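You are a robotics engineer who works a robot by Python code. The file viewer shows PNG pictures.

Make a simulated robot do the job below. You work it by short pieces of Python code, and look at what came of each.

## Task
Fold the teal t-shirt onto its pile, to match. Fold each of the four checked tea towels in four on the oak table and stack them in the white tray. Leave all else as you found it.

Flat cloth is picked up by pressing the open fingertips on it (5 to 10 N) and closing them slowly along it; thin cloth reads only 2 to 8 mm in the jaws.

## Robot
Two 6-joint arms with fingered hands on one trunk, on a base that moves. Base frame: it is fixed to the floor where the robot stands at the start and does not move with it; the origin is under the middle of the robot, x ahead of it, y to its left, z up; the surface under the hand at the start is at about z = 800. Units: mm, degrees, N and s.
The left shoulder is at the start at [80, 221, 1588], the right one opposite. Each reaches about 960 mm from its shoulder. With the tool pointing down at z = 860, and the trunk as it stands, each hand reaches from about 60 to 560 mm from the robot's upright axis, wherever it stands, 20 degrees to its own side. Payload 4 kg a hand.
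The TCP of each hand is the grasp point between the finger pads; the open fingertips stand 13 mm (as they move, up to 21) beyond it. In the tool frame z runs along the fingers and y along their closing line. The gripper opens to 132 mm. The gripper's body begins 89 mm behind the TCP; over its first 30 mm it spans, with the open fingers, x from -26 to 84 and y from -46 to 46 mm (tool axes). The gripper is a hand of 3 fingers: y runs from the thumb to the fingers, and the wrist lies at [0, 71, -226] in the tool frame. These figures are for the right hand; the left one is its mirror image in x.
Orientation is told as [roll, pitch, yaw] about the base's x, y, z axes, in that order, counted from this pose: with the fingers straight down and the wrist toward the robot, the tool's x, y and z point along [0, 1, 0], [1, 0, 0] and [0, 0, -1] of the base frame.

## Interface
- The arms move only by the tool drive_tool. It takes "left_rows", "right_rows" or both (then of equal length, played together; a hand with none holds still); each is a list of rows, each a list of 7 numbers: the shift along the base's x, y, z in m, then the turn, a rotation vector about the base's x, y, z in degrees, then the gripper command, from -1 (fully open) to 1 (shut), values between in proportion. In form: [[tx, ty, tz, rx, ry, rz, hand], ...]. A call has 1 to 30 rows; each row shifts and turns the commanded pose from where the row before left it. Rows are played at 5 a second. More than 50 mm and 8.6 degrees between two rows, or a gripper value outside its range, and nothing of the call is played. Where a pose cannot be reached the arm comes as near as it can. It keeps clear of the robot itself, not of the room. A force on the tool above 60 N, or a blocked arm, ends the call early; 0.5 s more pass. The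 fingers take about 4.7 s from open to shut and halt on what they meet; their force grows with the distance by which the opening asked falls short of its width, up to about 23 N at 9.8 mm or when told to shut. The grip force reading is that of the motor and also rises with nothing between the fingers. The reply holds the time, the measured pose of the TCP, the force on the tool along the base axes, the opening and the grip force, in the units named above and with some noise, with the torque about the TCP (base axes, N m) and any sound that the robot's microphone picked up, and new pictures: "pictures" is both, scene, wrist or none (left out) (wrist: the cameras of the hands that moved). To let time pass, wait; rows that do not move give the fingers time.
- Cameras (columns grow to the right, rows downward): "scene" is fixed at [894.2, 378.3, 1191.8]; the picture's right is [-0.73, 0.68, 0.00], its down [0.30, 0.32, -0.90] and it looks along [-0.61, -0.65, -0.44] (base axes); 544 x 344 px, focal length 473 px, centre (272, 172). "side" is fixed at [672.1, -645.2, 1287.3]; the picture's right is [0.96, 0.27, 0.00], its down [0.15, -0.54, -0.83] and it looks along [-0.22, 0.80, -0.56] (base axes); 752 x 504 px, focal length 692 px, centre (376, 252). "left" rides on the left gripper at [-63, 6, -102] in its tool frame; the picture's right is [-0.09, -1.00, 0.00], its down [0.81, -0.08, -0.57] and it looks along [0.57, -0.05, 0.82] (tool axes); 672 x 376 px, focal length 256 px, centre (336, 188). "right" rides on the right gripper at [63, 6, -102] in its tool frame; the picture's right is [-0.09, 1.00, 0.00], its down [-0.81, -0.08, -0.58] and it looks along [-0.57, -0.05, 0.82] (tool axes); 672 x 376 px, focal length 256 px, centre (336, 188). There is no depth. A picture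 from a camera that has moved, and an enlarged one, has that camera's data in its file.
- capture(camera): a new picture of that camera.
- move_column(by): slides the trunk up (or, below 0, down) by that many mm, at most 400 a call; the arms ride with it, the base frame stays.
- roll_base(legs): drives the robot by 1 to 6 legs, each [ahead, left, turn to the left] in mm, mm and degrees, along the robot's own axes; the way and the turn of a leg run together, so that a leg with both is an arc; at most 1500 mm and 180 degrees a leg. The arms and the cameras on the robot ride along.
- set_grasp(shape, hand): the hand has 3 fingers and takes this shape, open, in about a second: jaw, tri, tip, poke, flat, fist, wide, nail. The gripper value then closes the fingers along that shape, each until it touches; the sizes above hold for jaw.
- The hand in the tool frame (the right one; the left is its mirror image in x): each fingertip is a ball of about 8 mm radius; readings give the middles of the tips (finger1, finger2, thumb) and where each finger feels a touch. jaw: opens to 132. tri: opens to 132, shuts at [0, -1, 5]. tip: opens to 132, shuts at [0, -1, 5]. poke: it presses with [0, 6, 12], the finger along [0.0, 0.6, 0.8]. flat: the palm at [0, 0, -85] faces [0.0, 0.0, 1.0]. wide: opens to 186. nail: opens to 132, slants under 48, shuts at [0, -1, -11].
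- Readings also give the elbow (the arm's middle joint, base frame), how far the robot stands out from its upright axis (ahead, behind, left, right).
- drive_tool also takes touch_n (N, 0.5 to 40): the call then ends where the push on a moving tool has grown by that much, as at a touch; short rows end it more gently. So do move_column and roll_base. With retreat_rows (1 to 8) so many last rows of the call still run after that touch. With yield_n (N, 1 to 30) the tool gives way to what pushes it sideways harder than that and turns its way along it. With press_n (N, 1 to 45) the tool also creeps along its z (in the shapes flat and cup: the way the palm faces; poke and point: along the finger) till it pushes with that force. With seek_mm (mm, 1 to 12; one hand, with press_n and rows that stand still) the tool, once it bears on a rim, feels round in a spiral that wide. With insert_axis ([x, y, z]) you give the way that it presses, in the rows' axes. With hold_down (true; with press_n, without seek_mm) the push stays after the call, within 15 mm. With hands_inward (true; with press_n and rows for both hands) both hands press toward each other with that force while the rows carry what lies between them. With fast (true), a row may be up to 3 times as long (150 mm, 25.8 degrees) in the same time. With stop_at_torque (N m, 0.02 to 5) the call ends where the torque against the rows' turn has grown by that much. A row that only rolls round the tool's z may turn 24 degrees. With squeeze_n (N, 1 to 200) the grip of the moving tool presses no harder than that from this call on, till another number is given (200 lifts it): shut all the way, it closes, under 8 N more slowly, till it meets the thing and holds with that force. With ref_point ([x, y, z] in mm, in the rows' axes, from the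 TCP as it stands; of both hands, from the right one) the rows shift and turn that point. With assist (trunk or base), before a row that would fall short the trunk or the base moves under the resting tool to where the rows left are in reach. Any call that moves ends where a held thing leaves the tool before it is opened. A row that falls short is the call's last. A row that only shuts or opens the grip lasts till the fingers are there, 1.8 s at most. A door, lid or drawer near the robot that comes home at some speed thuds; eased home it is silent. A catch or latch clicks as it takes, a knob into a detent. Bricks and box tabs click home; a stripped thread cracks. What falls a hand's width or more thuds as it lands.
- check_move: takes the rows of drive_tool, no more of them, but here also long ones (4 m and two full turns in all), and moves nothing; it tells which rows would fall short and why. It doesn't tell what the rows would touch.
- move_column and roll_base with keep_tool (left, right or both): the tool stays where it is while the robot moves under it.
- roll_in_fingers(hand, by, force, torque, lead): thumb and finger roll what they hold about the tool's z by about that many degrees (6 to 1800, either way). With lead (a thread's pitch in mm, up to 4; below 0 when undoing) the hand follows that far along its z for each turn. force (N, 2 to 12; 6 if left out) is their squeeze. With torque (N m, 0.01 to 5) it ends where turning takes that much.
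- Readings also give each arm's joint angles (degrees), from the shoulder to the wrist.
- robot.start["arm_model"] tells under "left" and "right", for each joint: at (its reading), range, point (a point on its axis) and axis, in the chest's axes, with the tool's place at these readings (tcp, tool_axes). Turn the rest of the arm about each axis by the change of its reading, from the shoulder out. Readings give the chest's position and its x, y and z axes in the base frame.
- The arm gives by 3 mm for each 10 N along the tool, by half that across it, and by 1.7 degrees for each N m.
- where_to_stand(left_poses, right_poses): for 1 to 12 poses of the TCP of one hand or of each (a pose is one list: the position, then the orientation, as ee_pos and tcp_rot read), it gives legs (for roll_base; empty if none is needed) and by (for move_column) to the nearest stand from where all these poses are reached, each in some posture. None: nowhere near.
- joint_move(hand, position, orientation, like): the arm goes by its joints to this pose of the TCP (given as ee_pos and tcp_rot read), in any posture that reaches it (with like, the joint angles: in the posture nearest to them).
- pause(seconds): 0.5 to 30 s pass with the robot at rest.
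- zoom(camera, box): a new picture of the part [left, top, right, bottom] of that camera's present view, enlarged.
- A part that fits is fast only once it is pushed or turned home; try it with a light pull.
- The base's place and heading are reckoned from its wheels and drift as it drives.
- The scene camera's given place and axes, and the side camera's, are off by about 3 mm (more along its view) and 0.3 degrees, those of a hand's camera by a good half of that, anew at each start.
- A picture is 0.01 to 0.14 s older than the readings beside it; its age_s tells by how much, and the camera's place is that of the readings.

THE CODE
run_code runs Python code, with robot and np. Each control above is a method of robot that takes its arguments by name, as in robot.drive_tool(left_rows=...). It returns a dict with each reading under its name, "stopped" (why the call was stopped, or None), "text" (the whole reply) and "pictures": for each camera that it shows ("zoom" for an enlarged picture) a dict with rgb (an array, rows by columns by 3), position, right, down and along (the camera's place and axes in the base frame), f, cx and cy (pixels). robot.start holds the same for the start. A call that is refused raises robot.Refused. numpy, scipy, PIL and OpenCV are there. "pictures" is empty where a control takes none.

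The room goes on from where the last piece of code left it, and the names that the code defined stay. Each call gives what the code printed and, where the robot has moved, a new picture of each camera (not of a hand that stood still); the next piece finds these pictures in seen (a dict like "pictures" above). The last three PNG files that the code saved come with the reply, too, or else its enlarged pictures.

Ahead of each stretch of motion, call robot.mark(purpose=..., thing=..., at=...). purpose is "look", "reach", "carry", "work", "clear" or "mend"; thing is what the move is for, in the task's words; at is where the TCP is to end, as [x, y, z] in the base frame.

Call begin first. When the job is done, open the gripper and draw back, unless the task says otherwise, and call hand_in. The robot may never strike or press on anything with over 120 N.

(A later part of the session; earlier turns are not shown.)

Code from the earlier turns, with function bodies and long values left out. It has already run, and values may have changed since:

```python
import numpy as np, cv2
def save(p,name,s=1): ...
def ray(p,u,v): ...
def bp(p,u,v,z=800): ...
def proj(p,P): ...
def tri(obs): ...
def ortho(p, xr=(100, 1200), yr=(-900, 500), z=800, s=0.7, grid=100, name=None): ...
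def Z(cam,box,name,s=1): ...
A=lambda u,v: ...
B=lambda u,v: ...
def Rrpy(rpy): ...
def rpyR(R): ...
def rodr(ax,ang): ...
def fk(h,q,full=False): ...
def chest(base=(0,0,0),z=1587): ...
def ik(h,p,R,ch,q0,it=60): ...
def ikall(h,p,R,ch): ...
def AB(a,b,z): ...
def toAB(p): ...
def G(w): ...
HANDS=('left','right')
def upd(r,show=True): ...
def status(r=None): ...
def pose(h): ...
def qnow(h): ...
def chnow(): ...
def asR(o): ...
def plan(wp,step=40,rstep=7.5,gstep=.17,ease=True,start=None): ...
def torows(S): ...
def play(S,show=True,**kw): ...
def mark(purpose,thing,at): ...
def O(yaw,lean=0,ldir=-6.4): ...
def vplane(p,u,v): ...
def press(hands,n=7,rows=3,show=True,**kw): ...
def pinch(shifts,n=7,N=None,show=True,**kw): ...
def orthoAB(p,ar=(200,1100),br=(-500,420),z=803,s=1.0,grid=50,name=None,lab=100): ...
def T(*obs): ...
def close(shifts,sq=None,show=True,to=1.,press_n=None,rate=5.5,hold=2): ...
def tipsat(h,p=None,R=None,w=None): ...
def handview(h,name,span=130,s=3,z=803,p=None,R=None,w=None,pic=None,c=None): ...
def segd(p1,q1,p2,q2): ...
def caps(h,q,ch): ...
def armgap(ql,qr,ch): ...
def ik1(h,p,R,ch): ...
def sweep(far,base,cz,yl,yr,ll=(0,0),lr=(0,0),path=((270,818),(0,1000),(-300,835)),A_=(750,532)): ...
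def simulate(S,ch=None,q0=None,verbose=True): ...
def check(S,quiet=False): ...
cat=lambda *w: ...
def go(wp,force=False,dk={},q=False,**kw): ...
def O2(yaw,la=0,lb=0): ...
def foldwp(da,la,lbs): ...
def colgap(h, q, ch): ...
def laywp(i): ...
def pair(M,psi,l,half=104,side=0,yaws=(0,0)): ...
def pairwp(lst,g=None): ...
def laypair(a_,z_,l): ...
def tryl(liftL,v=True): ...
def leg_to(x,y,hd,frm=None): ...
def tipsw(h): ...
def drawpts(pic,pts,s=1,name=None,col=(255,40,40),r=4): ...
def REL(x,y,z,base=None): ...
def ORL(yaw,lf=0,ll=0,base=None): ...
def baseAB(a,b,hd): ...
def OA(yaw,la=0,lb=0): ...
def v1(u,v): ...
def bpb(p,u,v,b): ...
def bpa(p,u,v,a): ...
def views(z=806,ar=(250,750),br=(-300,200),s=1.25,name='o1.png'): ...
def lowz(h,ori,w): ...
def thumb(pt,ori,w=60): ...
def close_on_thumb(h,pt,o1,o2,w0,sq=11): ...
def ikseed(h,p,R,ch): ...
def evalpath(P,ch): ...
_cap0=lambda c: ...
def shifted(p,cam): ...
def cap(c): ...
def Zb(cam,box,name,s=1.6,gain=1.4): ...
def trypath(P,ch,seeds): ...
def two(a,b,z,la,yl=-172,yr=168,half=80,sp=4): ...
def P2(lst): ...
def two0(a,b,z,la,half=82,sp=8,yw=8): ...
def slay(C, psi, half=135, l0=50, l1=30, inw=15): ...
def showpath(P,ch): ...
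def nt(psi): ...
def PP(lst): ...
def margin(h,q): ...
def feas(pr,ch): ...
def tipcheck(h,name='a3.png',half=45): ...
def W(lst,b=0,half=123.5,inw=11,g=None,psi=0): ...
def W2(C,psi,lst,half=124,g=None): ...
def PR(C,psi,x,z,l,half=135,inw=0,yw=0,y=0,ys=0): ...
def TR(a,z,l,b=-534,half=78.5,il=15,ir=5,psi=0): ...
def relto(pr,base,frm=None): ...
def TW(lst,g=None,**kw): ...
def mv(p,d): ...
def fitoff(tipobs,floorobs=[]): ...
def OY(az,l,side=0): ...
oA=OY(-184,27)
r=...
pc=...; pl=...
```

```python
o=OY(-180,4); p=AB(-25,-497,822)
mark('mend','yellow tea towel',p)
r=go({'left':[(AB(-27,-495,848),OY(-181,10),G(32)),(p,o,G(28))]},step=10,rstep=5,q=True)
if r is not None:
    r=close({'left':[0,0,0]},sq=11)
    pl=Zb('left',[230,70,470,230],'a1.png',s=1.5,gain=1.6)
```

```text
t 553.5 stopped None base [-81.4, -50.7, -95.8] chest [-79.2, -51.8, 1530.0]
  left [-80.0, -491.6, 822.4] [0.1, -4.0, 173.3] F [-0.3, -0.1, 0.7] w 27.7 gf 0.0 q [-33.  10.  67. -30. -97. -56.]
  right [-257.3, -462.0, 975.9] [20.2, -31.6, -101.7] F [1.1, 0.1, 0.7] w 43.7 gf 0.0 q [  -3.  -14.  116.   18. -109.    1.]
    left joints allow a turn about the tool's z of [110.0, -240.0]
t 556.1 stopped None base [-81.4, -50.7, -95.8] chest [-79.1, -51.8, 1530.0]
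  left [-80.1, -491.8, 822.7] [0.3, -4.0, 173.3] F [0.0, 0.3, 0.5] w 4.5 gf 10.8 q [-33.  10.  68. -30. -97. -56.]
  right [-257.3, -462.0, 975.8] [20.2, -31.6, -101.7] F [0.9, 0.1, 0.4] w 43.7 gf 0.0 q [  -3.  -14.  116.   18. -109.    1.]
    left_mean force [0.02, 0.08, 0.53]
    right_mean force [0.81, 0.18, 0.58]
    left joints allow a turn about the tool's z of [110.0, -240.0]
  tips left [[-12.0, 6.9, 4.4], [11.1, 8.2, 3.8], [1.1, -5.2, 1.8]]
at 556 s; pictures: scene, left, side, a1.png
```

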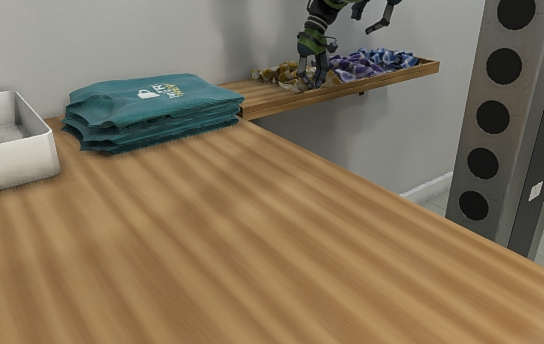

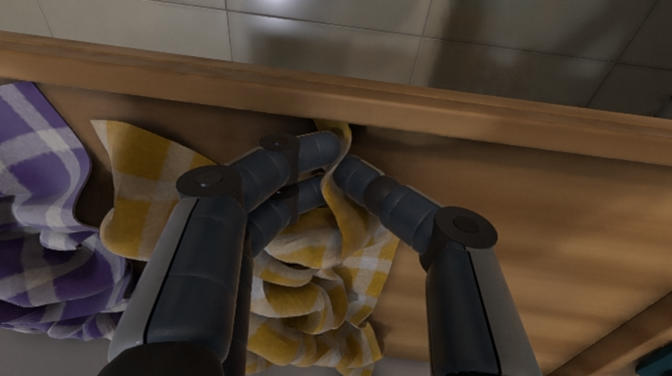

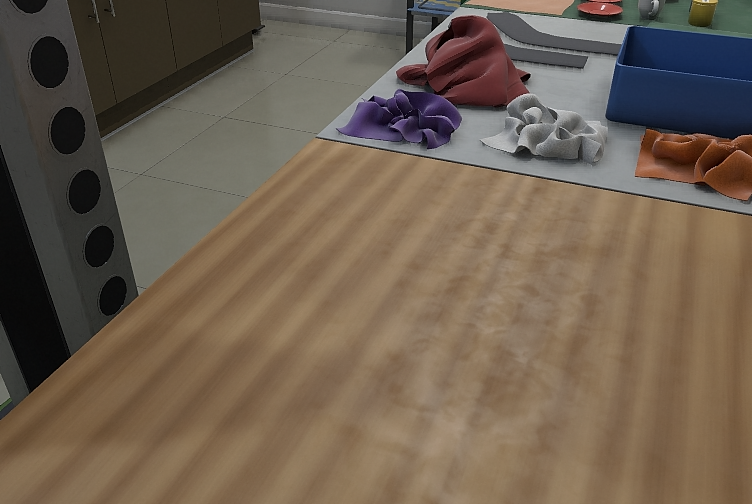

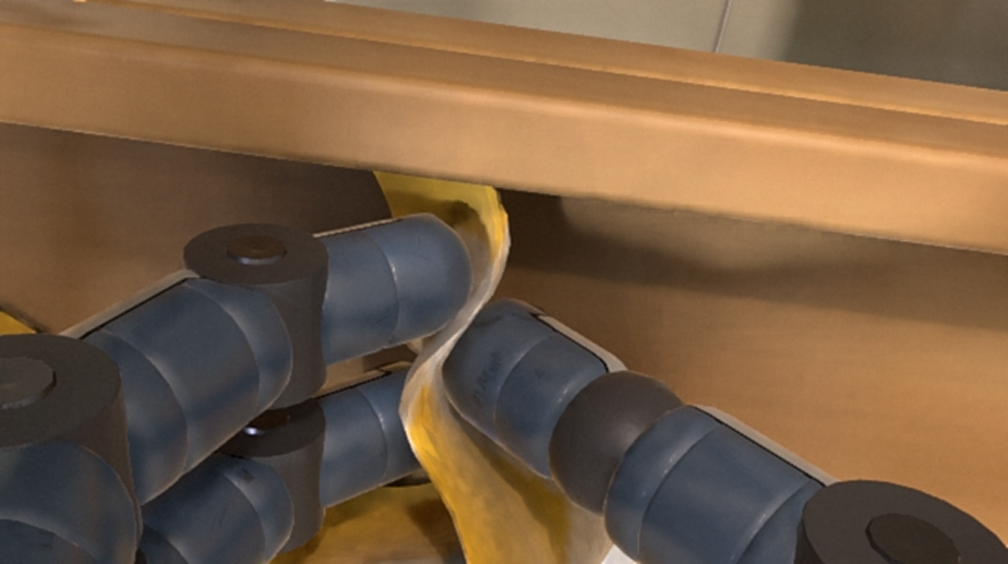

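```python
pL=AB(55,-415,935)
mark('work','yellow tea towel',pL)
r=go({'left':[(AB(-20,-492,865),OY(-178,5,6),None),(pL,OY(-165,10,24),None)],
      'right':[(AB(-195,-470,965),OY(-90,35,15),G(44)),(AB(-150,-400,915),OY(-85,45,8),G(42))]},step=22)
if r is not None:
    pc=Zb('scene',[245,25,385,113],'a2.png',s=2.0,gain=1.5)
```

```text
left n 9 maxerr 0.0@0 qmin [ -37.  -21.   67.  -36. -106.  -56.] qmax [-33.  10. 114. -30. -97. -35.] dq 8 elbow z 1153
right n 9 maxerr 0.2@1 qmin [ -33.  -30.  115.    4. -109.    1.] qmax [ -3. -13. 118.  18. -78.  25.] dq 6 elbow z 1157
  arm gap 10@2
t 559.2 stopped None base [-81.4, -50.7, -95.8] chest [-78.5, -50.3, 1530.0]
  left [8.3, -418.2, 934.6] [24.2, -9.7, -173.3] F [-0.3, 0.3, 1.1] w 3.6 gf 11.0 q [ -38.  -21.  114.  -36. -104.  -35.]
  right [-193.5, -380.8, 915.1] [10.5, -44.8, -95.7] F [0.9, 0.5, 0.7] w 42.3 gf 0.2 q [-33. -30. 116.   4. -78.  24.]
    left joints allow a turn about the tool's z of [120.0, -210.0]
    right joints allow a turn about the tool's z of [120.0, -210.0]
at 559 s; pictures: scene, right, left, side, a2.png
```

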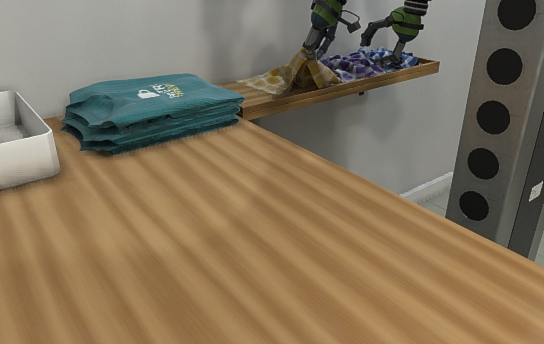

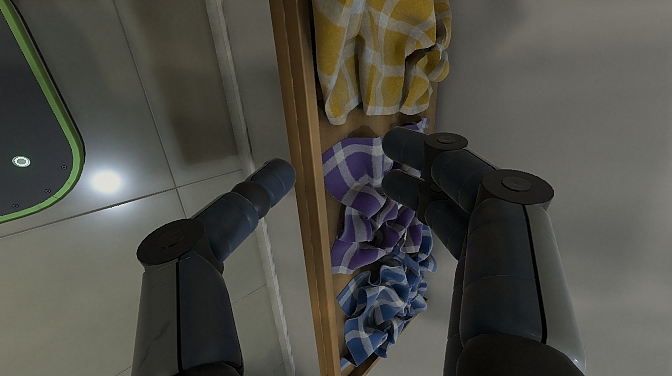

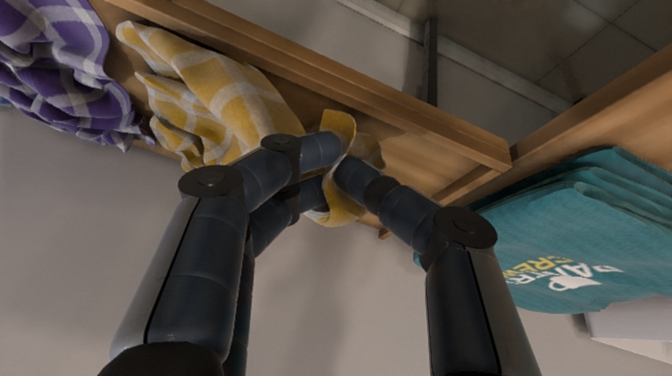

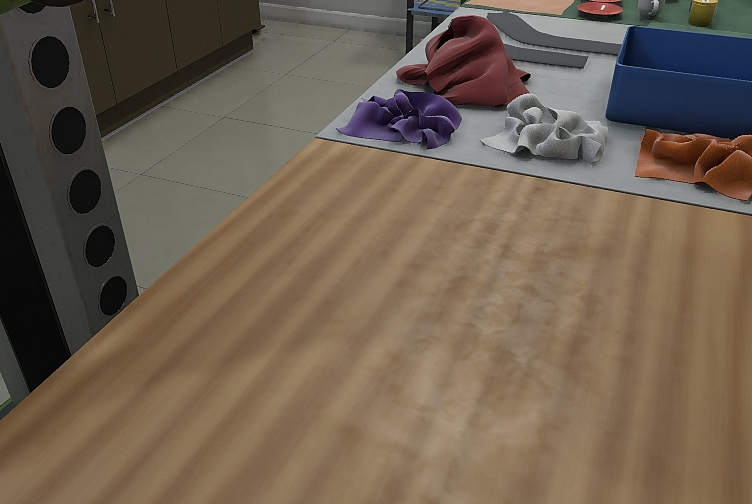

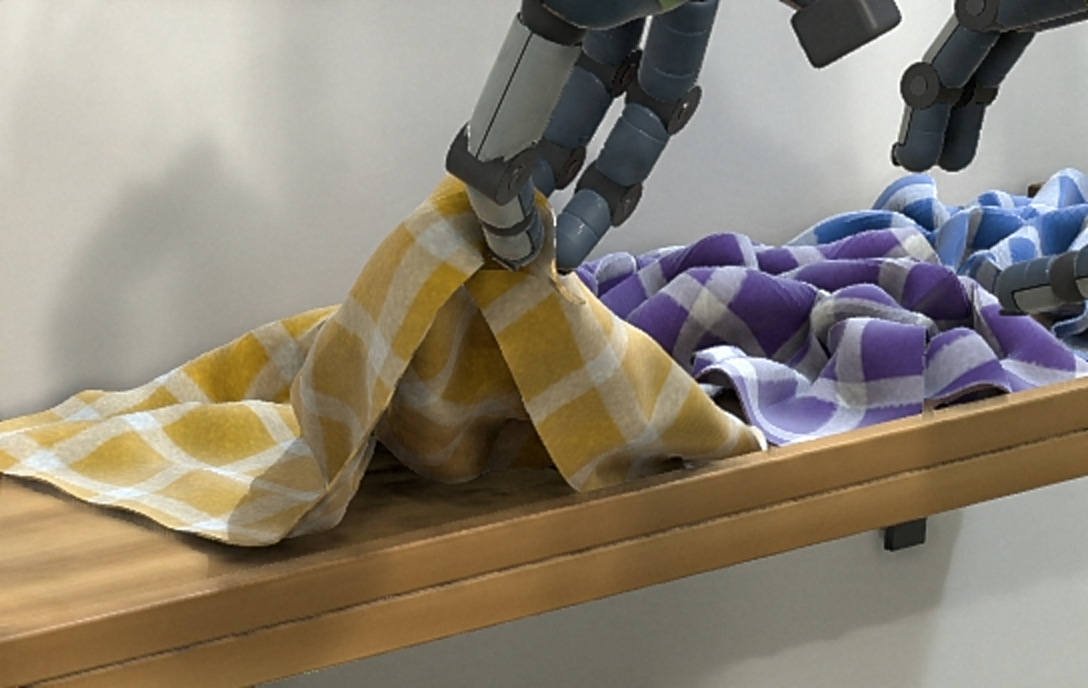

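```python
pL=AB(-20,-440,1075)
mark('work','yellow tea towel',pL+[0,0,57])
r=go({'left':[(AB(25,-425,1000),OY(-170,5,33),None),(pL,OY(-172,0,44),None)],
      'right':[(AB(-165,-400,900),OY(-105,42,5),G(42)),(AB(-170,-395,870),OY(-125,30,18),G(42))]},step=24)
if r is not None:
    r=robot.move_column(by=57); upd(r)
    pc=Zb('scene',[245,0,385,113],'a2.png',s=2.0,gain=1.5)
```

```text
left n 8 maxerr 22.9@8 qmin [ -57.  -20.  114.  -60. -115.  -36.] qmax [ -37.  -14.  122.  -36. -104.  -34.] dq 4 elbow z 1157
right n 8 maxerr 0.0@0 qmin [-38. -30. 108.   2. -80.  24.] qmax [-27. -26. 115.  18. -73.  53.] dq 9 elbow z 1176
  arm gap -3@4
NOT PLAYED
left hand would fall short: row 5, 6, 7, 8 (row 5: joint 5 at its end (1 is at the shoulder); short by 17.0 mm and 2.0 degrees; the last pose is in reach with the trunk moved by -550.0 mm; with assist the robot looks for a place from which the rows are in reach)
at 559 s; pictures: scene, side
```

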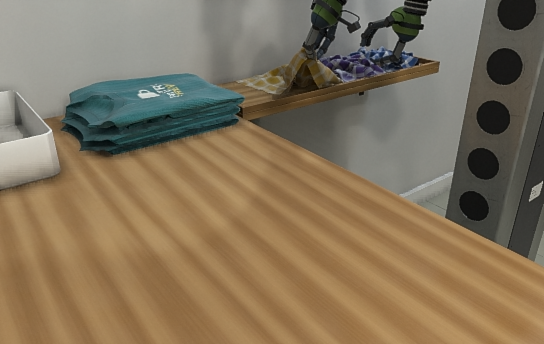

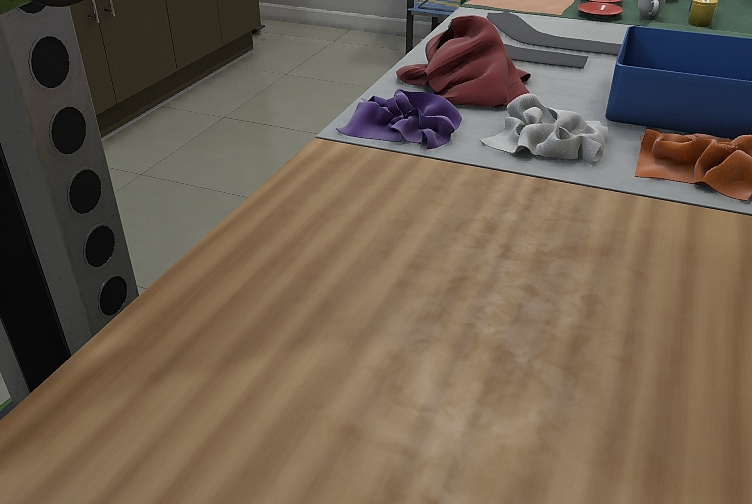

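```python
r=robot.move_column(by=57); upd(r,False)
pL=AB(0,-455,1120)
r=go({'left':[(AB(30,-432,1055),OA(-140,0,-40),None),(pL,OA(-110,-5,-54),None)],
      'right':[(AB(-160,-400,950),OA(-95,5,-43),G(42)),(AB(-165,-395,915),OA(-115,10,-40),G(42))]},step=24)
if r is not None:
    pc=Zb('scene',[245,0,385,113],'a2.png',s=2.0,gain=1.5)
```

```text
left n 10 maxerr 0.0@0 qmin [ -43.  -21.  114.  -36. -112.  -35.] qmax [ -37.  -19.  131.  -17. -103.   21.] dq 7 elbow z 1220
right n 10 maxerr 0.1@5 qmin [-33. -29. 105.   5. -78.  24.] qmax [-19. -28. 115.  25. -68.  34.] dq 4 elbow z 1238
  arm gap 46@4
t 563.5 stopped None base [-81.4, -50.7, -95.8] chest [-78.4, -50.2, 1586.8]
  left [-50.8, -452.4, 1120.1] [19.1, -51.9, -125.8] F [-0.8, 0.8, 0.9] w 3.4 gf 11.0 q [ -42.  -22.  132.  -17. -103.   21.]
  right [-207.8, -374.9, 916.0] [28.5, -30.9, -129.3] F [1.6, 0.4, 0.9] w 42.3 gf 0.0 q [-20. -29. 105.  25. -68.  28.]
    left joints allow a turn about the tool's z of [200.0, -140.0]
    right joints allow a turn about the tool's z of [90.0, -240.0]
at 564 s; pictures: scene, right, left, side, a2.png
```

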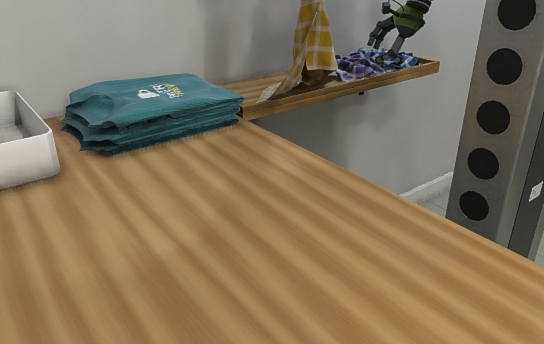

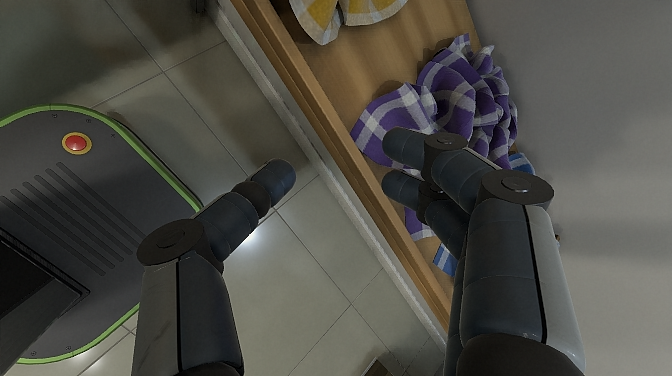

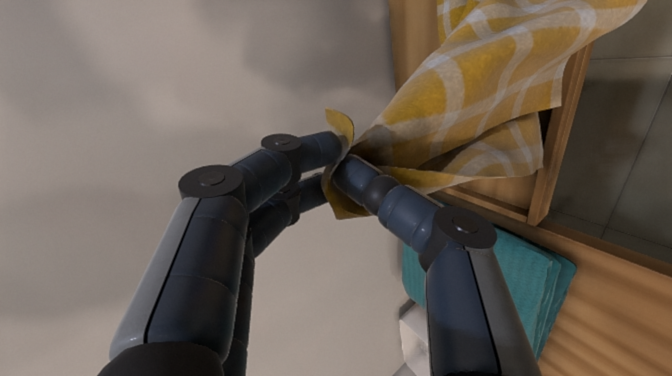

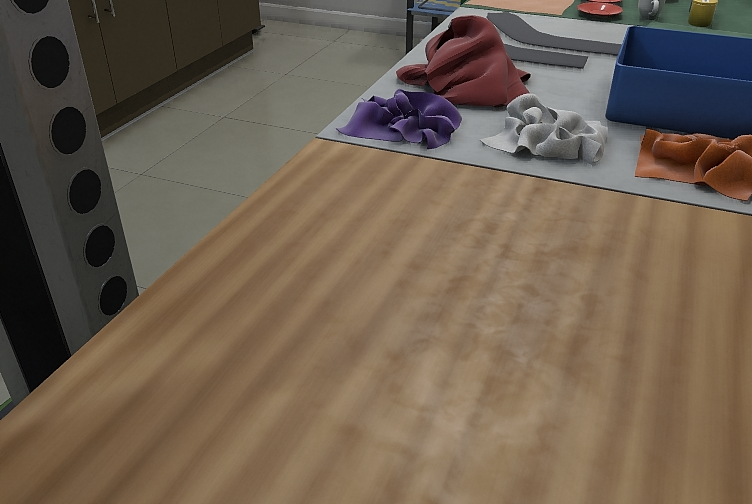

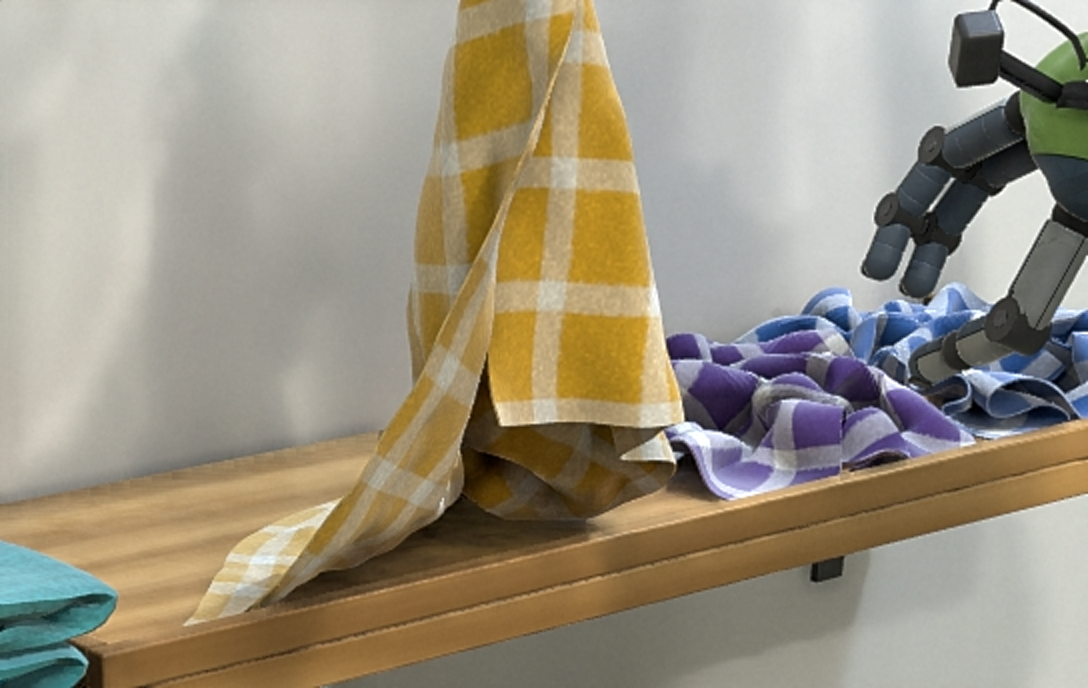

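```python
pl=Zb('left',[440,0,672,190],'a1.png',s=1.6,gain=1.5)
pc=Zb('scene',[285,30,355,92],'a2.png',s=2.0,gain=1.5)
```

```text
at 564 s; pictures: a1.png, a2.png
```

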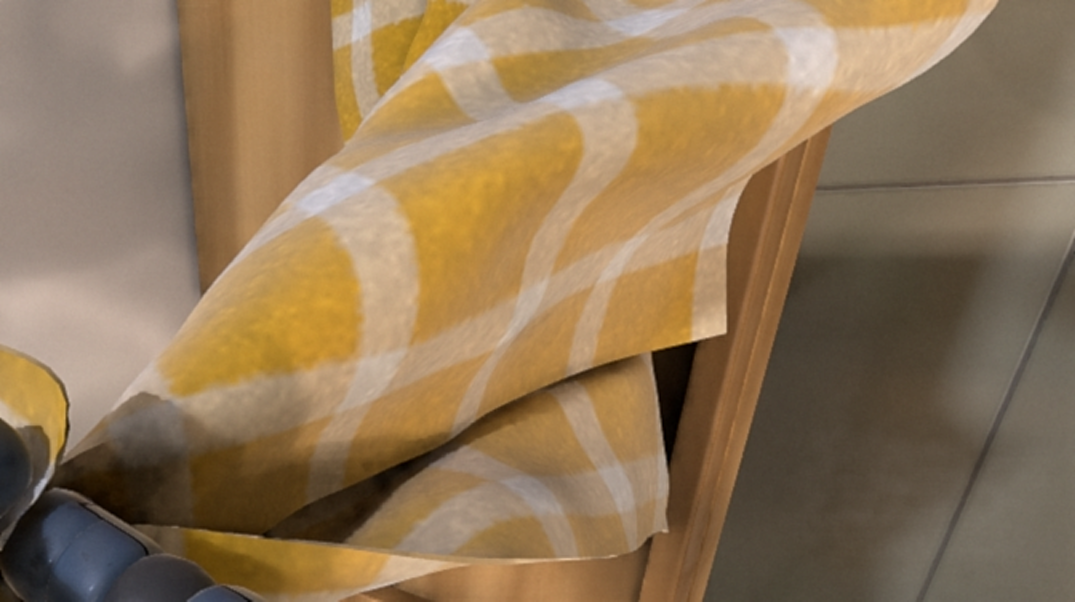

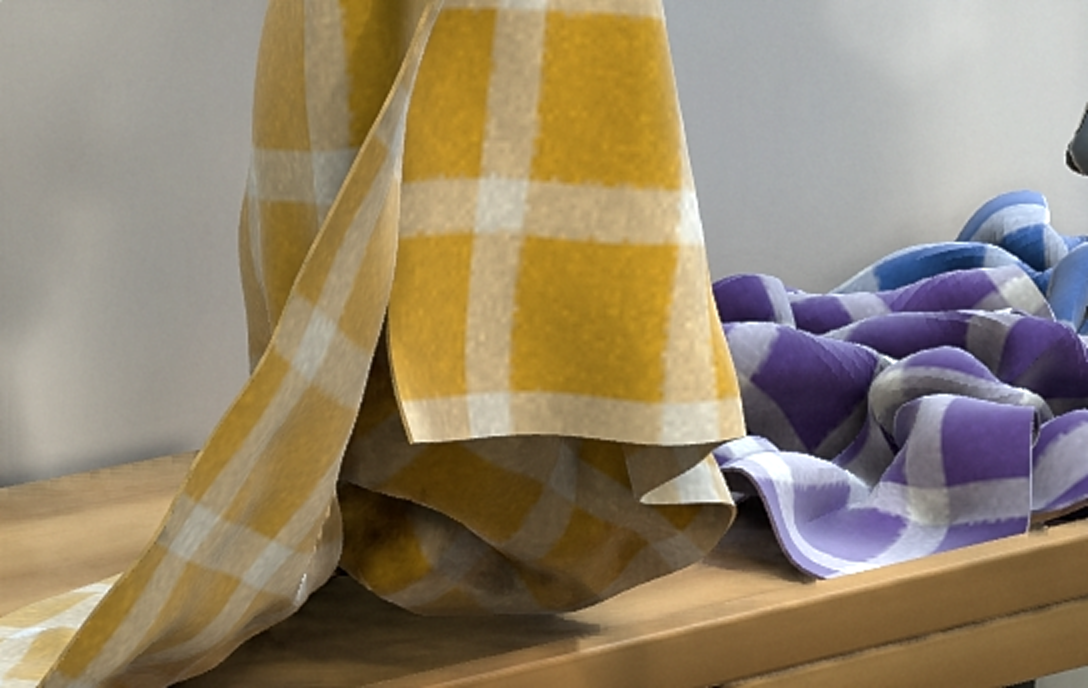

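```python
print('B',T((pl,727,333),(pc,411,442)))
print('edge up10',T((pl,693,341),(pc,402,401)))
print('edge 50',T((pl,590,368),(pc,396,236)),T((pl,566,378),(pc,401,180)))
print('bottom 25',T((pl,727,250),(pc,470,438)),'bottom 37',T((pl,732,215),(pc,511,436)))
print('cross 50/30',T((pl,615,265),(pc,502,205)))
print('inner edge pt',T((pl,668,530),(pc,362,402)))
```

```text
B (array([  39.5, -445.3,  886.6]), [(5.2, -3.1), (-4.7, -2.7)])
edge up10 (array([  39.2, -449.7,  895.5]), [(5.9, -3.6), (-5.4, -3.2)])
edge 50 (array([  35.2, -458.8,  931.9]), [(7.6, -4.9), (-6.9, -4.7)]) (array([  33.9, -459. ,  944.5]), [(6.9, -4.4), (-6.1, -4.4)])
bottom 25 (array([  17.8, -449.8,  883.6]), [(7.5, -5.0), (-6.6, -3.4)]) bottom 37 (array([   7.7, -449. ,  883.4]), [(15.3, -10.6), (-13.3, -6.1)])
cross 50/30 (array([   7.3, -454.2,  936.5]), [(10.3, -7.3), (-8.7, -5.0)])
inner edge pt (array([  79.5, -432. ,  911.2]), [(52.5, -25.8), (-48.2, -32.6)])
at 564 s; pictures: none, as the robot has not moved
```

```python
print('long edge',T((pl,400,578),(pc,280,325)))
ch=chnow(); ql=qnow('left'); P=AB(18,-452,910)
for d in (10,0,-10):
  for l in (25,35,45):
    for ro in (20,35):
        n,_=nt(-90+d); R=OA(-90+d-90-ro,l*n[0],l*n[1]); y=toAB(AB(0,0,0)-R[:,1])
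        q,e=ik('right',P,R,ch,[-50,-10,90,-20,-45,150])
        print(d,l,ro,'thumb dir',y.round(2),q.round(),'e%.0f'%e,'gap %.0f'%armgap(ql,q,ch),'col %.0f'%colgap('right',q,ch),'cam',toAB(P+R@np.array([63,6,-102])).round())
```

```text
long edge (array([  84.6, -475.3,  938.6]), [(104.3, -55.3), (-101.2, -107.9)])
10 25 20 thumb dir [ 1.  -0.1  0.1] [-46.  -9.  87.  22. -28. 123.] e0 gap -13 col 110 cam [  -7. -465. 1027.]
10 25 35 thumb dir [ 0.9 -0.4  0.2] [-49.  -9.  86.  -2. -20. 159.] e0 gap -1 col 111 cam [ -22. -460. 1023.]
10 35 20 thumb dir [ 1.  -0.1  0.2] [-50. -11.  85.  13. -14. 127.] e0 gap 23 col 113 cam [ -11. -445. 1026.]
10 35 35 thumb dir [ 0.9 -0.3  0.3] [-51. -11.  84. -21.  -9. 172.] e9 gap 20 col 113 cam [ -26. -440. 1021.]
10 45 20 thumb dir [ 1.  -0.1  0.2] [-53. -12.  81. -37.  -3. 172.] e3 gap 42 col 116 cam [ -14. -425. 1023.]
10 45 35 thumb dir [ 0.9 -0.3  0.4] [-57. -12.  78.  65.  15.  83.] e0 gap 50 col 117 cam [ -29. -422. 1016.]
0 25 20 thumb dir [ 0.9 -0.3  0.1] [-51.  -8.  86.  -3. -25. 154.] e0 gap -10 col 111 cam [  -9. -461. 1027.]
0 25 35 thumb dir [ 0.8 -0.5  0.2] [-49.  -8.  86. -11. -22. 172.] e18 gap -11 col 110 cam [ -23. -453. 1023.]
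0 35 20 thumb dir [ 0.9 -0.3  0.2] [-54. -10.  84. -26. -17. 172.] e5 gap 8 col 113 cam [  -9. -440. 1026.]
0 35 35 thumb dir [ 0.8 -0.5  0.3] [-49. -11.  86. -17. -13. 172.] e35 gap 8 col 112 cam [ -23. -433. 1021.]
0 45 20 thumb dir [ 0.9 -0.2  0.2] [-54. -11.  83. -32. -11. 172.] e27 gap 22 col 114 cam [  -9. -420. 1023.]
0 45 35 thumb dir [ 0.8 -0.4  0.4] [-49. -12.  84. -22.  -4. 172.] e54 gap 27 col 113 cam [ -23. -414. 1016.]
-10 25 20 thumb dir [ 0.9 -0.5  0.1] [-52.  -6.  86. -16. -28. 172.] e11 gap -18 col 111 cam [ -10. -456. 1027.]
-10 25 35 thumb dir [ 0.7 -0.7  0.2] [-47.  -8.  87.  -8. -25. 172.] e46 gap -14 col 110 cam [ -23. -445. 1023.]
-10 35 20 thumb dir [ 0.9 -0.4  0.2] [-53.  -8.  85. -22. -23. 172.] e30 gap -8 col 111 cam [  -7. -436. 1026.]
-10 35 35 thumb dir [ 0.7 -0.6  0.3] [-47. -10.  87. -13. -17. 172.] e63 gap -1 col 110 cam [ -19. -426. 1021.]
-10 45 20 thumb dir [ 0.9 -0.4  0.2] [-53. -10.  85. -29. -18. 172.] e51 gap 3 col 113 cam [  -3. -416. 1023.]
-10 45 35 thumb dir [ 0.7 -0.5  0.4] [-47. -12.  86. -19. -10. 172.] e80 gap 16 col 111 cam [ -16. -407. 1016.]
at 564 s; pictures: none, as the robot has not moved
```

```python
pL,RL=pose('left')
for base in [(-20,20,-96.4),(30,20,-96.4),(30,70,-96.4),(60,40,-86.4),(0,40,-80),(60,40,-106.4)]:
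    ch=chest(baseAB(*base),1587); ql,el=ik('left',pL,RL,ch,qnow('left'))
    print('base',base,'L',ql.round(),'e%.0f'%el)
    for az,l,ro in ((-90,30,25),(-100,30,25),(-100,40,25),(-110,30,15)):
        n,_=nt(az); R=OA(az-90-ro,l*n[0],l*n[1]); y=toAB(AB(0,0,0)-R[:,1])
        q,e=ik('right',P,R,ch,[-35,-5,85,-10,-40,150])
        print('    ',az,l,ro,y.round(2),q.round(),'e%.0f'%e,'gap %.0f'%armgap(ql,q,ch))
```

```text
base (-20, 20, -96.4) L [ -39.   -7.  119.  -17. -104.   18.] e0
     -90 30 25 [ 0.9 -0.4  0.2] [-38.  -6.  82.  15. -18. 130.] e0 gap 9
     -100 30 25 [ 0.8 -0.5  0.2] [-42.  -5.  81. -21. -19. 172.] e1 gap 7
     -100 40 25 [ 0.8 -0.5  0.3] [-41.  -7.  80. -27. -12. 172.] e21 gap 21
     -110 30 15 [ 0.8 -0.5  0.1] [-43.  -3.  80. -23. -26. 172.] e5 gap -6
base (30, 20, -96.4) L [ -46.   -2.  114.  -17. -106.   24.] e0
     -90 30 25 [ 0.9 -0.4  0.2] [-30. -11.  86.  33. -21. 109.] e0 gap 9
     -100 30 25 [ 0.8 -0.5  0.2] [-35. -10.  85.  -4. -18. 153.] e0 gap 8
     -100 40 25 [ 0.8 -0.5  0.3] [-37. -11.  83. -29.  -9. 172.] e9 gap 29
     -110 30 15 [ 0.8 -0.5  0.1] [-37.  -8.  85. -16. -23. 163.] e0 gap -1
base (30, 70, -96.4) L [ -40.    4.  108.  -17. -104.   20.] e0
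     -90 30 25 [ 0.9 -0.4  0.2] [-26.  -4.  80.  40. -24. 101.] e0 gap 6
     -100 30 25 [ 0.8 -0.5  0.2] [-30.  -3.  79.   9. -18. 138.] e0 gap 8
     -100 40 25 [ 0.8 -0.5  0.3] [-33.  -5.  76. -30.  -6. 172.] e0 gap 35
     -110 30 15 [ 0.8 -0.5  0.1] [-32.  -2.  78.  -6. -22. 151.] e0 gap 3
base (60, 40, -86.4) L [ -54.    9.  102.  -17. -104.   23.] e0
     -90 30 25 [ 0.9 -0.4  0.2] [-12. -16.  91.  45. -25.  94.] e0 gap 5
     -100 30 25 [ 0.8 -0.5  0.2] [-18. -15.  90.  14. -17. 132.] e0 gap 8
     -100 40 25 [ 0.8 -0.5  0.3] [-23. -17.  87. -31.  -5. 172.] e0 gap 35
     -110 30 15 [ 0.8 -0.5  0.1] [-22. -14.  90.  -4. -22. 148.] e0 gap 3
base (0, 40, -80) L [ -52.    6.  105.  -16. -102.   15.] e0
     -90 30 25 [ 0.9 -0.4  0.2] [-17. -16.  90.  26. -19. 118.] e0 gap 9
     -100 30 25 [ 0.8 -0.5  0.2] [-23. -14.  89. -17. -18. 167.] e0 gap 8
     -100 40 25 [ 0.8 -0.5  0.3] [-23. -16.  88. -27. -10. 172.] e18 gap 23
     -110 30 15 [ 0.8 -0.5  0.1] [-25. -13.  89. -23. -25. 172.] e1 gap -5
base (60, 40, -106.4) L [ -39.   -2.  115.  -18. -107.   27.] e0
     -90 30 25 [ 0.9 -0.4  0.2] [-32.  -4.  79.  44. -26.  95.] e0 gap 5
     -100 30 25 [ 0.8 -0.5  0.2] [-36.  -3.  79.  18. -19. 127.] e0 gap 8
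     -100 40 25 [ 0.8 -0.5  0.3] [-40.  -5.  76.   2.  -5. 139.] e0 gap 35
     -110 30 15 [ 0.8 -0.5  0.1] [-39.  -2.  79.   2. -22. 142.] e0 gap 3
at 564 s; pictures: none, as the robot has not moved
```

```python
res=[]
for cz in (1587,1480,1400):
  for base in [(-75,-60,-96.4),(-30,0,-96.4),(10,50,-96.4)]:
    ch=chest(baseAB(*base),cz)
    for da in (0,-80):
      for yl,ll in ((-110,54),(-90,58),(-45,45),(0,25)):
        ql=ikseed('left',AB(da,-455,1120),OA(yl,0,-ll),ch)
        if ql is None or margin('left',ql)<2: continue
        for az,l,ro in ((-100,42,32),(-100,35,25)):
            n,_=nt(az); R=OA(az-90-ro,l*n[0],l*n[1])
            q,e=ik('right',AB(18+da,-452,910),R,ch,[-35,-5,95,-10,-40,150])
            if e<1 and q[4]<-17: res.append((round(armgap(ql,q,ch)),cz,base,da,yl,l,q.round()))
res.sort(key=lambda x:-x[0])
for x in res[:16]: print(x)
```

```text
(83, 1400, (10, 50, -96.4), -80, 0, 42, array([-27., -18., 118.,  -3., -30., 146.]))
(77, 1480, (10, 50, -96.4), -80, 0, 35, array([-23., -15., 106.,  14., -30., 128.]))
(77, 1400, (10, 50, -96.4), -80, 0, 35, array([-23., -15., 119.,  10., -43., 133.]))
(71, 1480, (-30, 0, -96.4), -80, 0, 35, array([-36., -19., 109.,  -9., -29., 154.]))
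(71, 1480, (10, 50, -96.4), 0, 0, 35, array([-37.,  -9., 101.,  -9., -31., 154.]))
(69, 1400, (-30, 0, -96.4), -80, 0, 42, array([-41., -21., 120., -27., -33., 172.]))
(67, 1400, (-30, 0, -96.4), -80, 0, 35, array([-36., -19., 122.,  -6., -42., 151.]))
(57, 1400, (10, 50, -96.4), 0, 0, 35, array([-37.,  -9., 114.,  -7., -44., 151.]))
(55, 1400, (10, 50, -96.4), 0, 0, 42, array([-40., -11., 112., -26., -34., 170.]))
(44, 1400, (-30, 0, -96.4), 0, 0, 35, array([-48., -10., 115., -20., -46., 166.]))
(39, 1480, (10, 50, -96.4), -80, -45, 35, array([-23., -15., 106.,  14., -30., 128.]))
(32, 1480, (-30, 0, -96.4), -80, -45, 35, array([-36., -19., 109.,  -9., -29., 154.]))
(32, 1480, (10, 50, -96.4), 0, -45, 35, array([-37.,  -9., 101.,  -9., -31., 154.]))
at 564 s; pictures: none, as the robot has not moved
```

```python
S0=(-330,-30,-6.4)
tg=relto({'left':(AB(215,-60,1355),OA(95,33,0)),'right':(AB(90,-120,1080),OA(-75,58,8))},baseAB(*S0))
print({h:toAB(tg[h][0]).round() for h in HANDS})
mark('carry','yellow tea towel',AB(215,-60,1355))
r=go({'left':[(AB(-20,-500,1215),OA(-60,0,-52),None),tg['left']+(None,)],
      'right':[(AB(-185,-430,985),OA(-135,8,-48),G(45)),tg['right']+(G(48),)]},step=32,rstep=8.2)
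if r is not None:
    r=robot.roll_base(legs=[leg_to(*baseAB(*S0))]); upd(r)
    r=robot.pause(seconds=0.5); upd(r,False)
    pc=Zb('scene',[300,0,480,130],'a2.png',s=2.0,gain=1.5)
```

```text
{'left': array([-100., -605., 1355.]), 'right': array([-161., -480., 1080.])}
left n 16 maxerr 0.2@1 qmin [ -41.  -21.  127.  -17. -109.   21.] qmax [ -28.   24.  139.   21. -101.  124.] dq 8 elbow z 1210
right n 16 maxerr 0.2@16 qmin [-19. -33. 105.  25. -68.  27.] qmax [ -6. -29. 121.  53. -49.  42.] dq 3 elbow z 1240
  arm gap 95@0
t 568.3 stopped None base [-81.4, -50.7, -95.8] chest [-79.3, -51.5, 1586.8]
  left [-166.4, -590.5, 1355.0] [-32.8, 3.0, -1.9] F [0.2, -0.3, 0.6] w 3.4 gf 10.8 q [ -28.   24.  128.   21. -101.  124.]
  right [-213.7, -459.3, 1079.3] [58.4, -6.2, -174.1] F [1.2, 0.7, -0.3] w 47.0 gf 0.1 q [-12. -33. 122.  53. -48.  42.]
    left joints allow a turn about the tool's z of [20.0, -50.0]
    right joints allow a turn about the tool's z of [40.0, -280.0]
t 572.7 stopped None base [-332.7, 1.2, -7.8] chest [-327.8, 2.4, 1586.8]
  left [209.3, -99.9, 1354.1] [-32.5, 2.6, 86.5] F [0.1, -0.3, 0.9] w 3.4 gf 11.2 q [ -28.   24.  127.   21. -102.  124.]
  right [76.0, -144.0, 1079.0] [58.4, -6.2, -85.8] F [-0.5, 1.4, 0.4] w 47.0 gf 0.0 q [-12. -33. 122.  53. -48.  42.]
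    cut short leg 1
at 573 s; pictures: scene, right, left, side, a2.png
```

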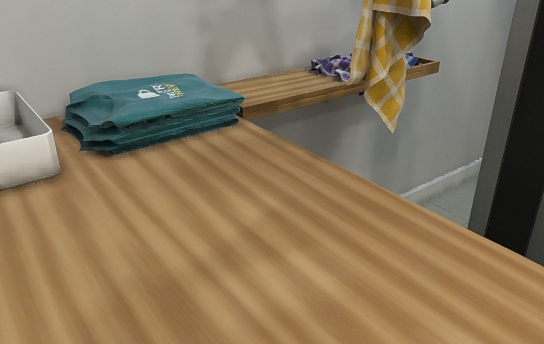

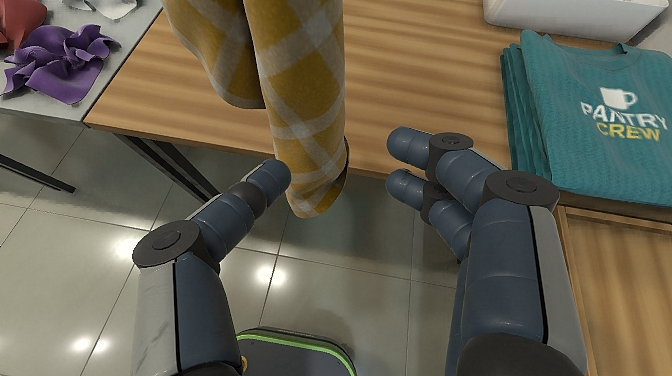

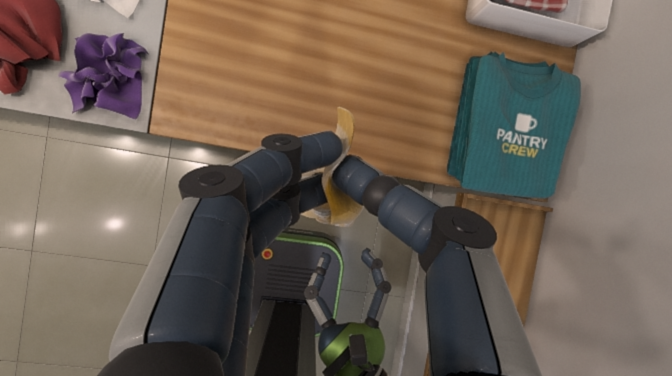

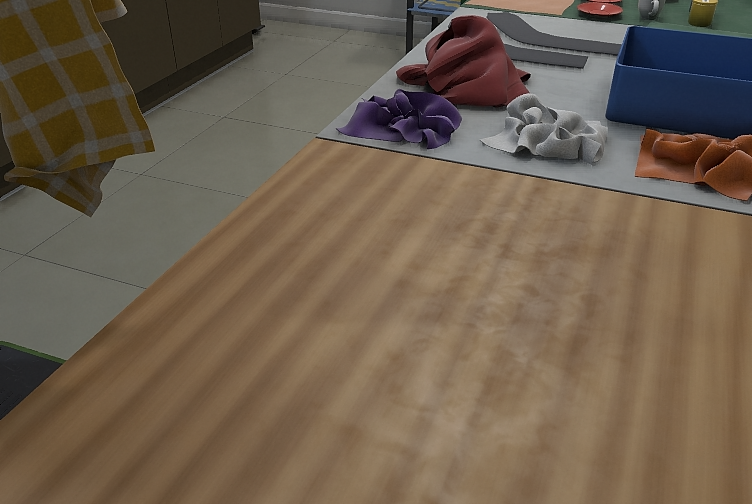

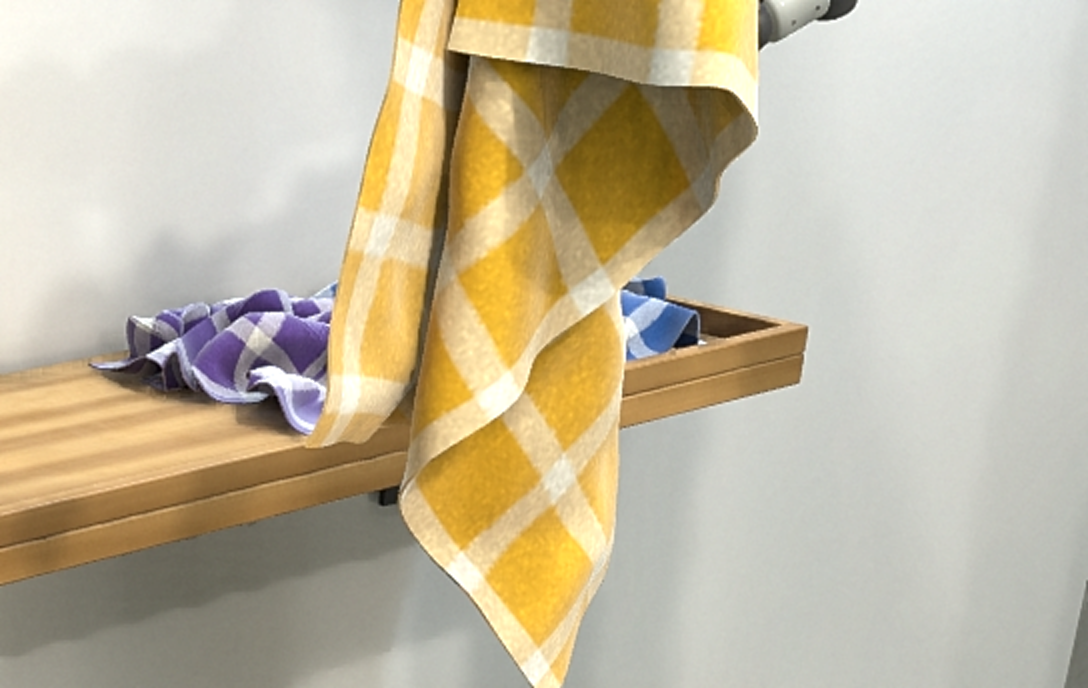

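```python
pc=Zb('scene',[300,0,480,130],'a2.png',s=2.0,gain=1.5)
pl=Zb('left',[250,80,430,260],'a1.png',s=1.4,gain=1.5)
ps=Zb('side',[0,0,250,230],'a3.png',s=1.3,gain=1.8)
```

```text
at 577 s; pictures: a2.png, a1.png, a3.png
```

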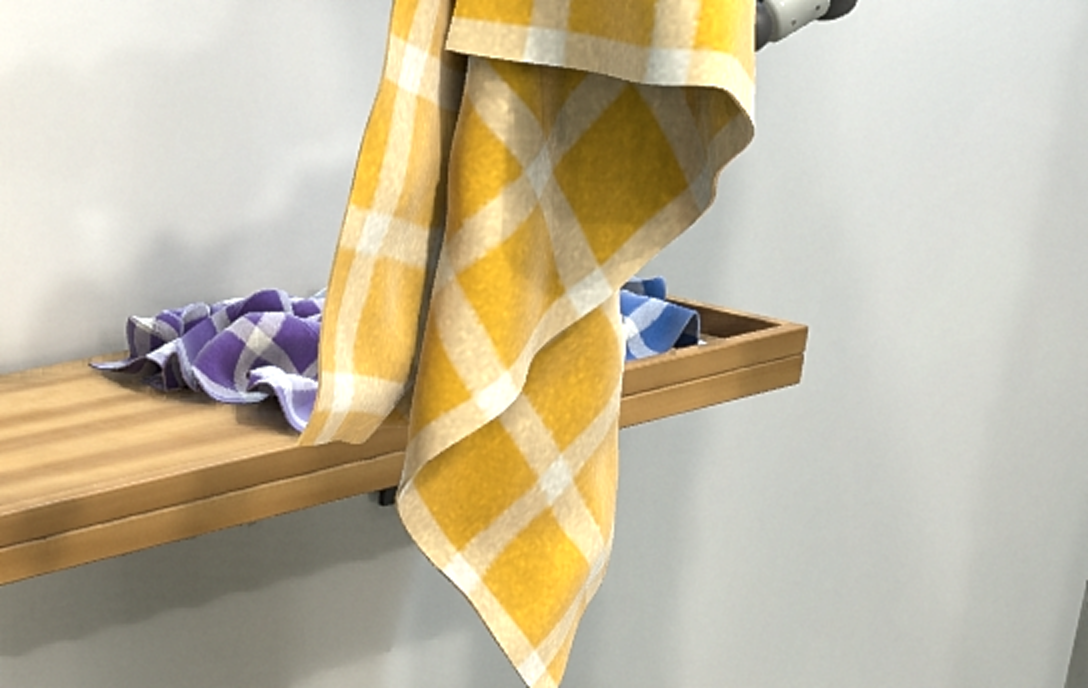

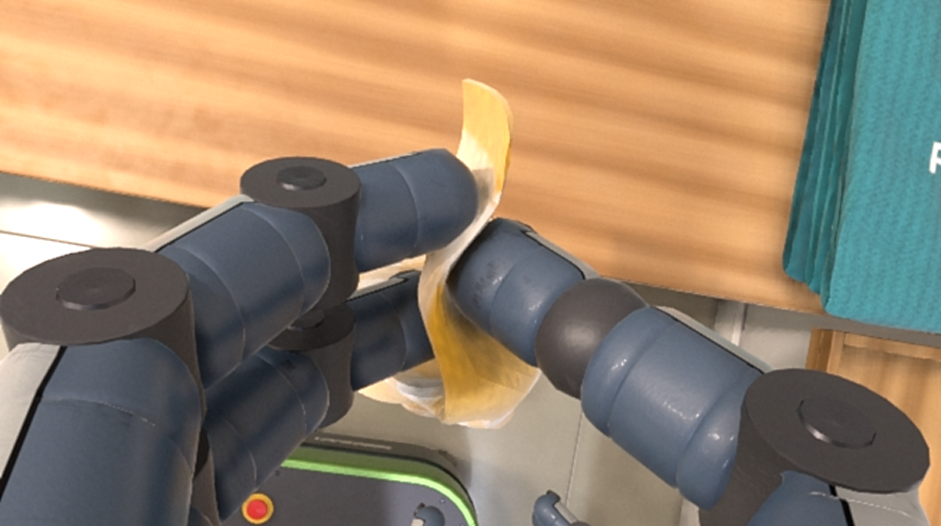

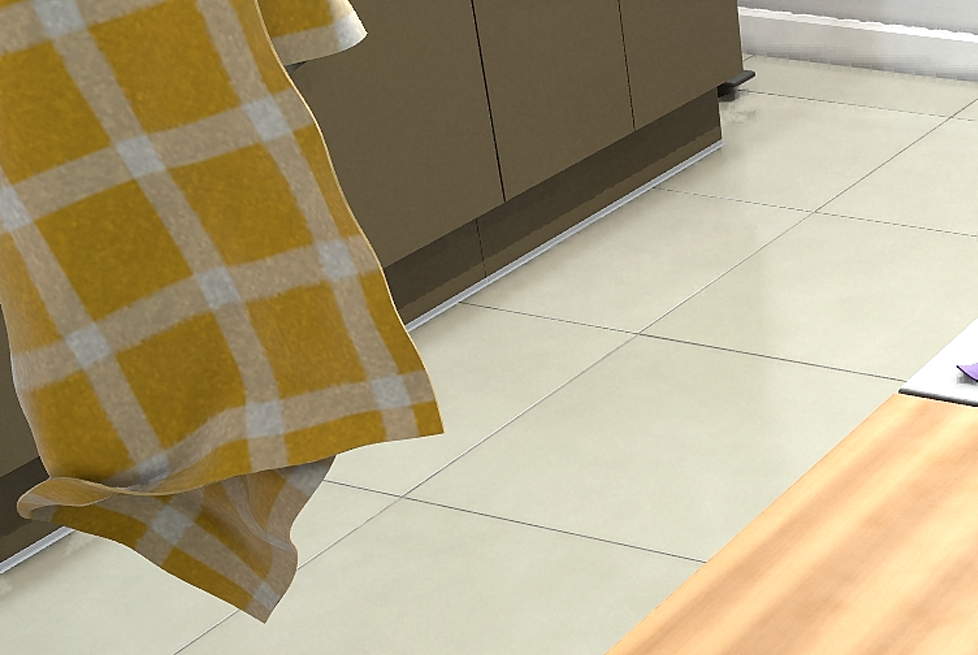

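```python
pL=AB(220,-50,1290)
mark('work','yellow tea towel',pL)
r=go({'left':[(AB(220,-65,1335),OA(48,55,0),None),(AB(222,-60,1305),OA(0,70,0),None),(AB(222,-55,1295),OA(-45,72,0),None),(pL,OA(-92,60,0),None)],
      'right':[(AB(82,-135,1070),OA(-76,58,8),None),(AB(72,-130,1060),OA(-78,57,7),None),(AB(66,-125,1055),OA(-79,56,6),None),(AB(65,-120,1050),OA(-80,55,5),None)]},step=32,rstep=8.2)
if r is not None:
    r=robot.pause(seconds=0.6); upd(r,False)
    pc=Zb('scene',[300,0,480,130],'a2.png',s=2.0,gain=1.5)
```

```text
left n 25 maxerr 0.0@0 qmin [ -47.   11.  115.  -74. -114.  -56.] qmax [ -28.   24.  129.   21. -101.  124.] dq 8 elbow z 1226
right n 25 maxerr 0.1@17 qmin [-20. -35. 119.  50. -49.  38.] qmax [-11. -33. 121.  56. -39.  50.] dq 1 elbow z 1251
  arm gap 102@21
t 582.6 stopped None base [-332.7, 1.2, -7.8] chest [-329.0, 2.1, 1586.8]
  left [212.8, -74.1, 1289.7] [59.8, 1.9, -97.3] F [-0.9, -1.1, 1.5] w 2.7 gf 11.1 q [ -48.   11.  116.  -74. -105.  -56.]
  right [51.3, -126.5, 1050.0] [55.4, -4.2, -88.6] F [-0.9, 1.0, 0.2] w 47.0 gf 0.1 q [-21. -35. 119.  50. -38.  51.]
    left joints allow a turn about the tool's z of [120.0, -20.0]
    right joints allow a turn about the tool's z of [30.0, -300.0]
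at 583 s; pictures: scene, right, left, side, a2.png
```

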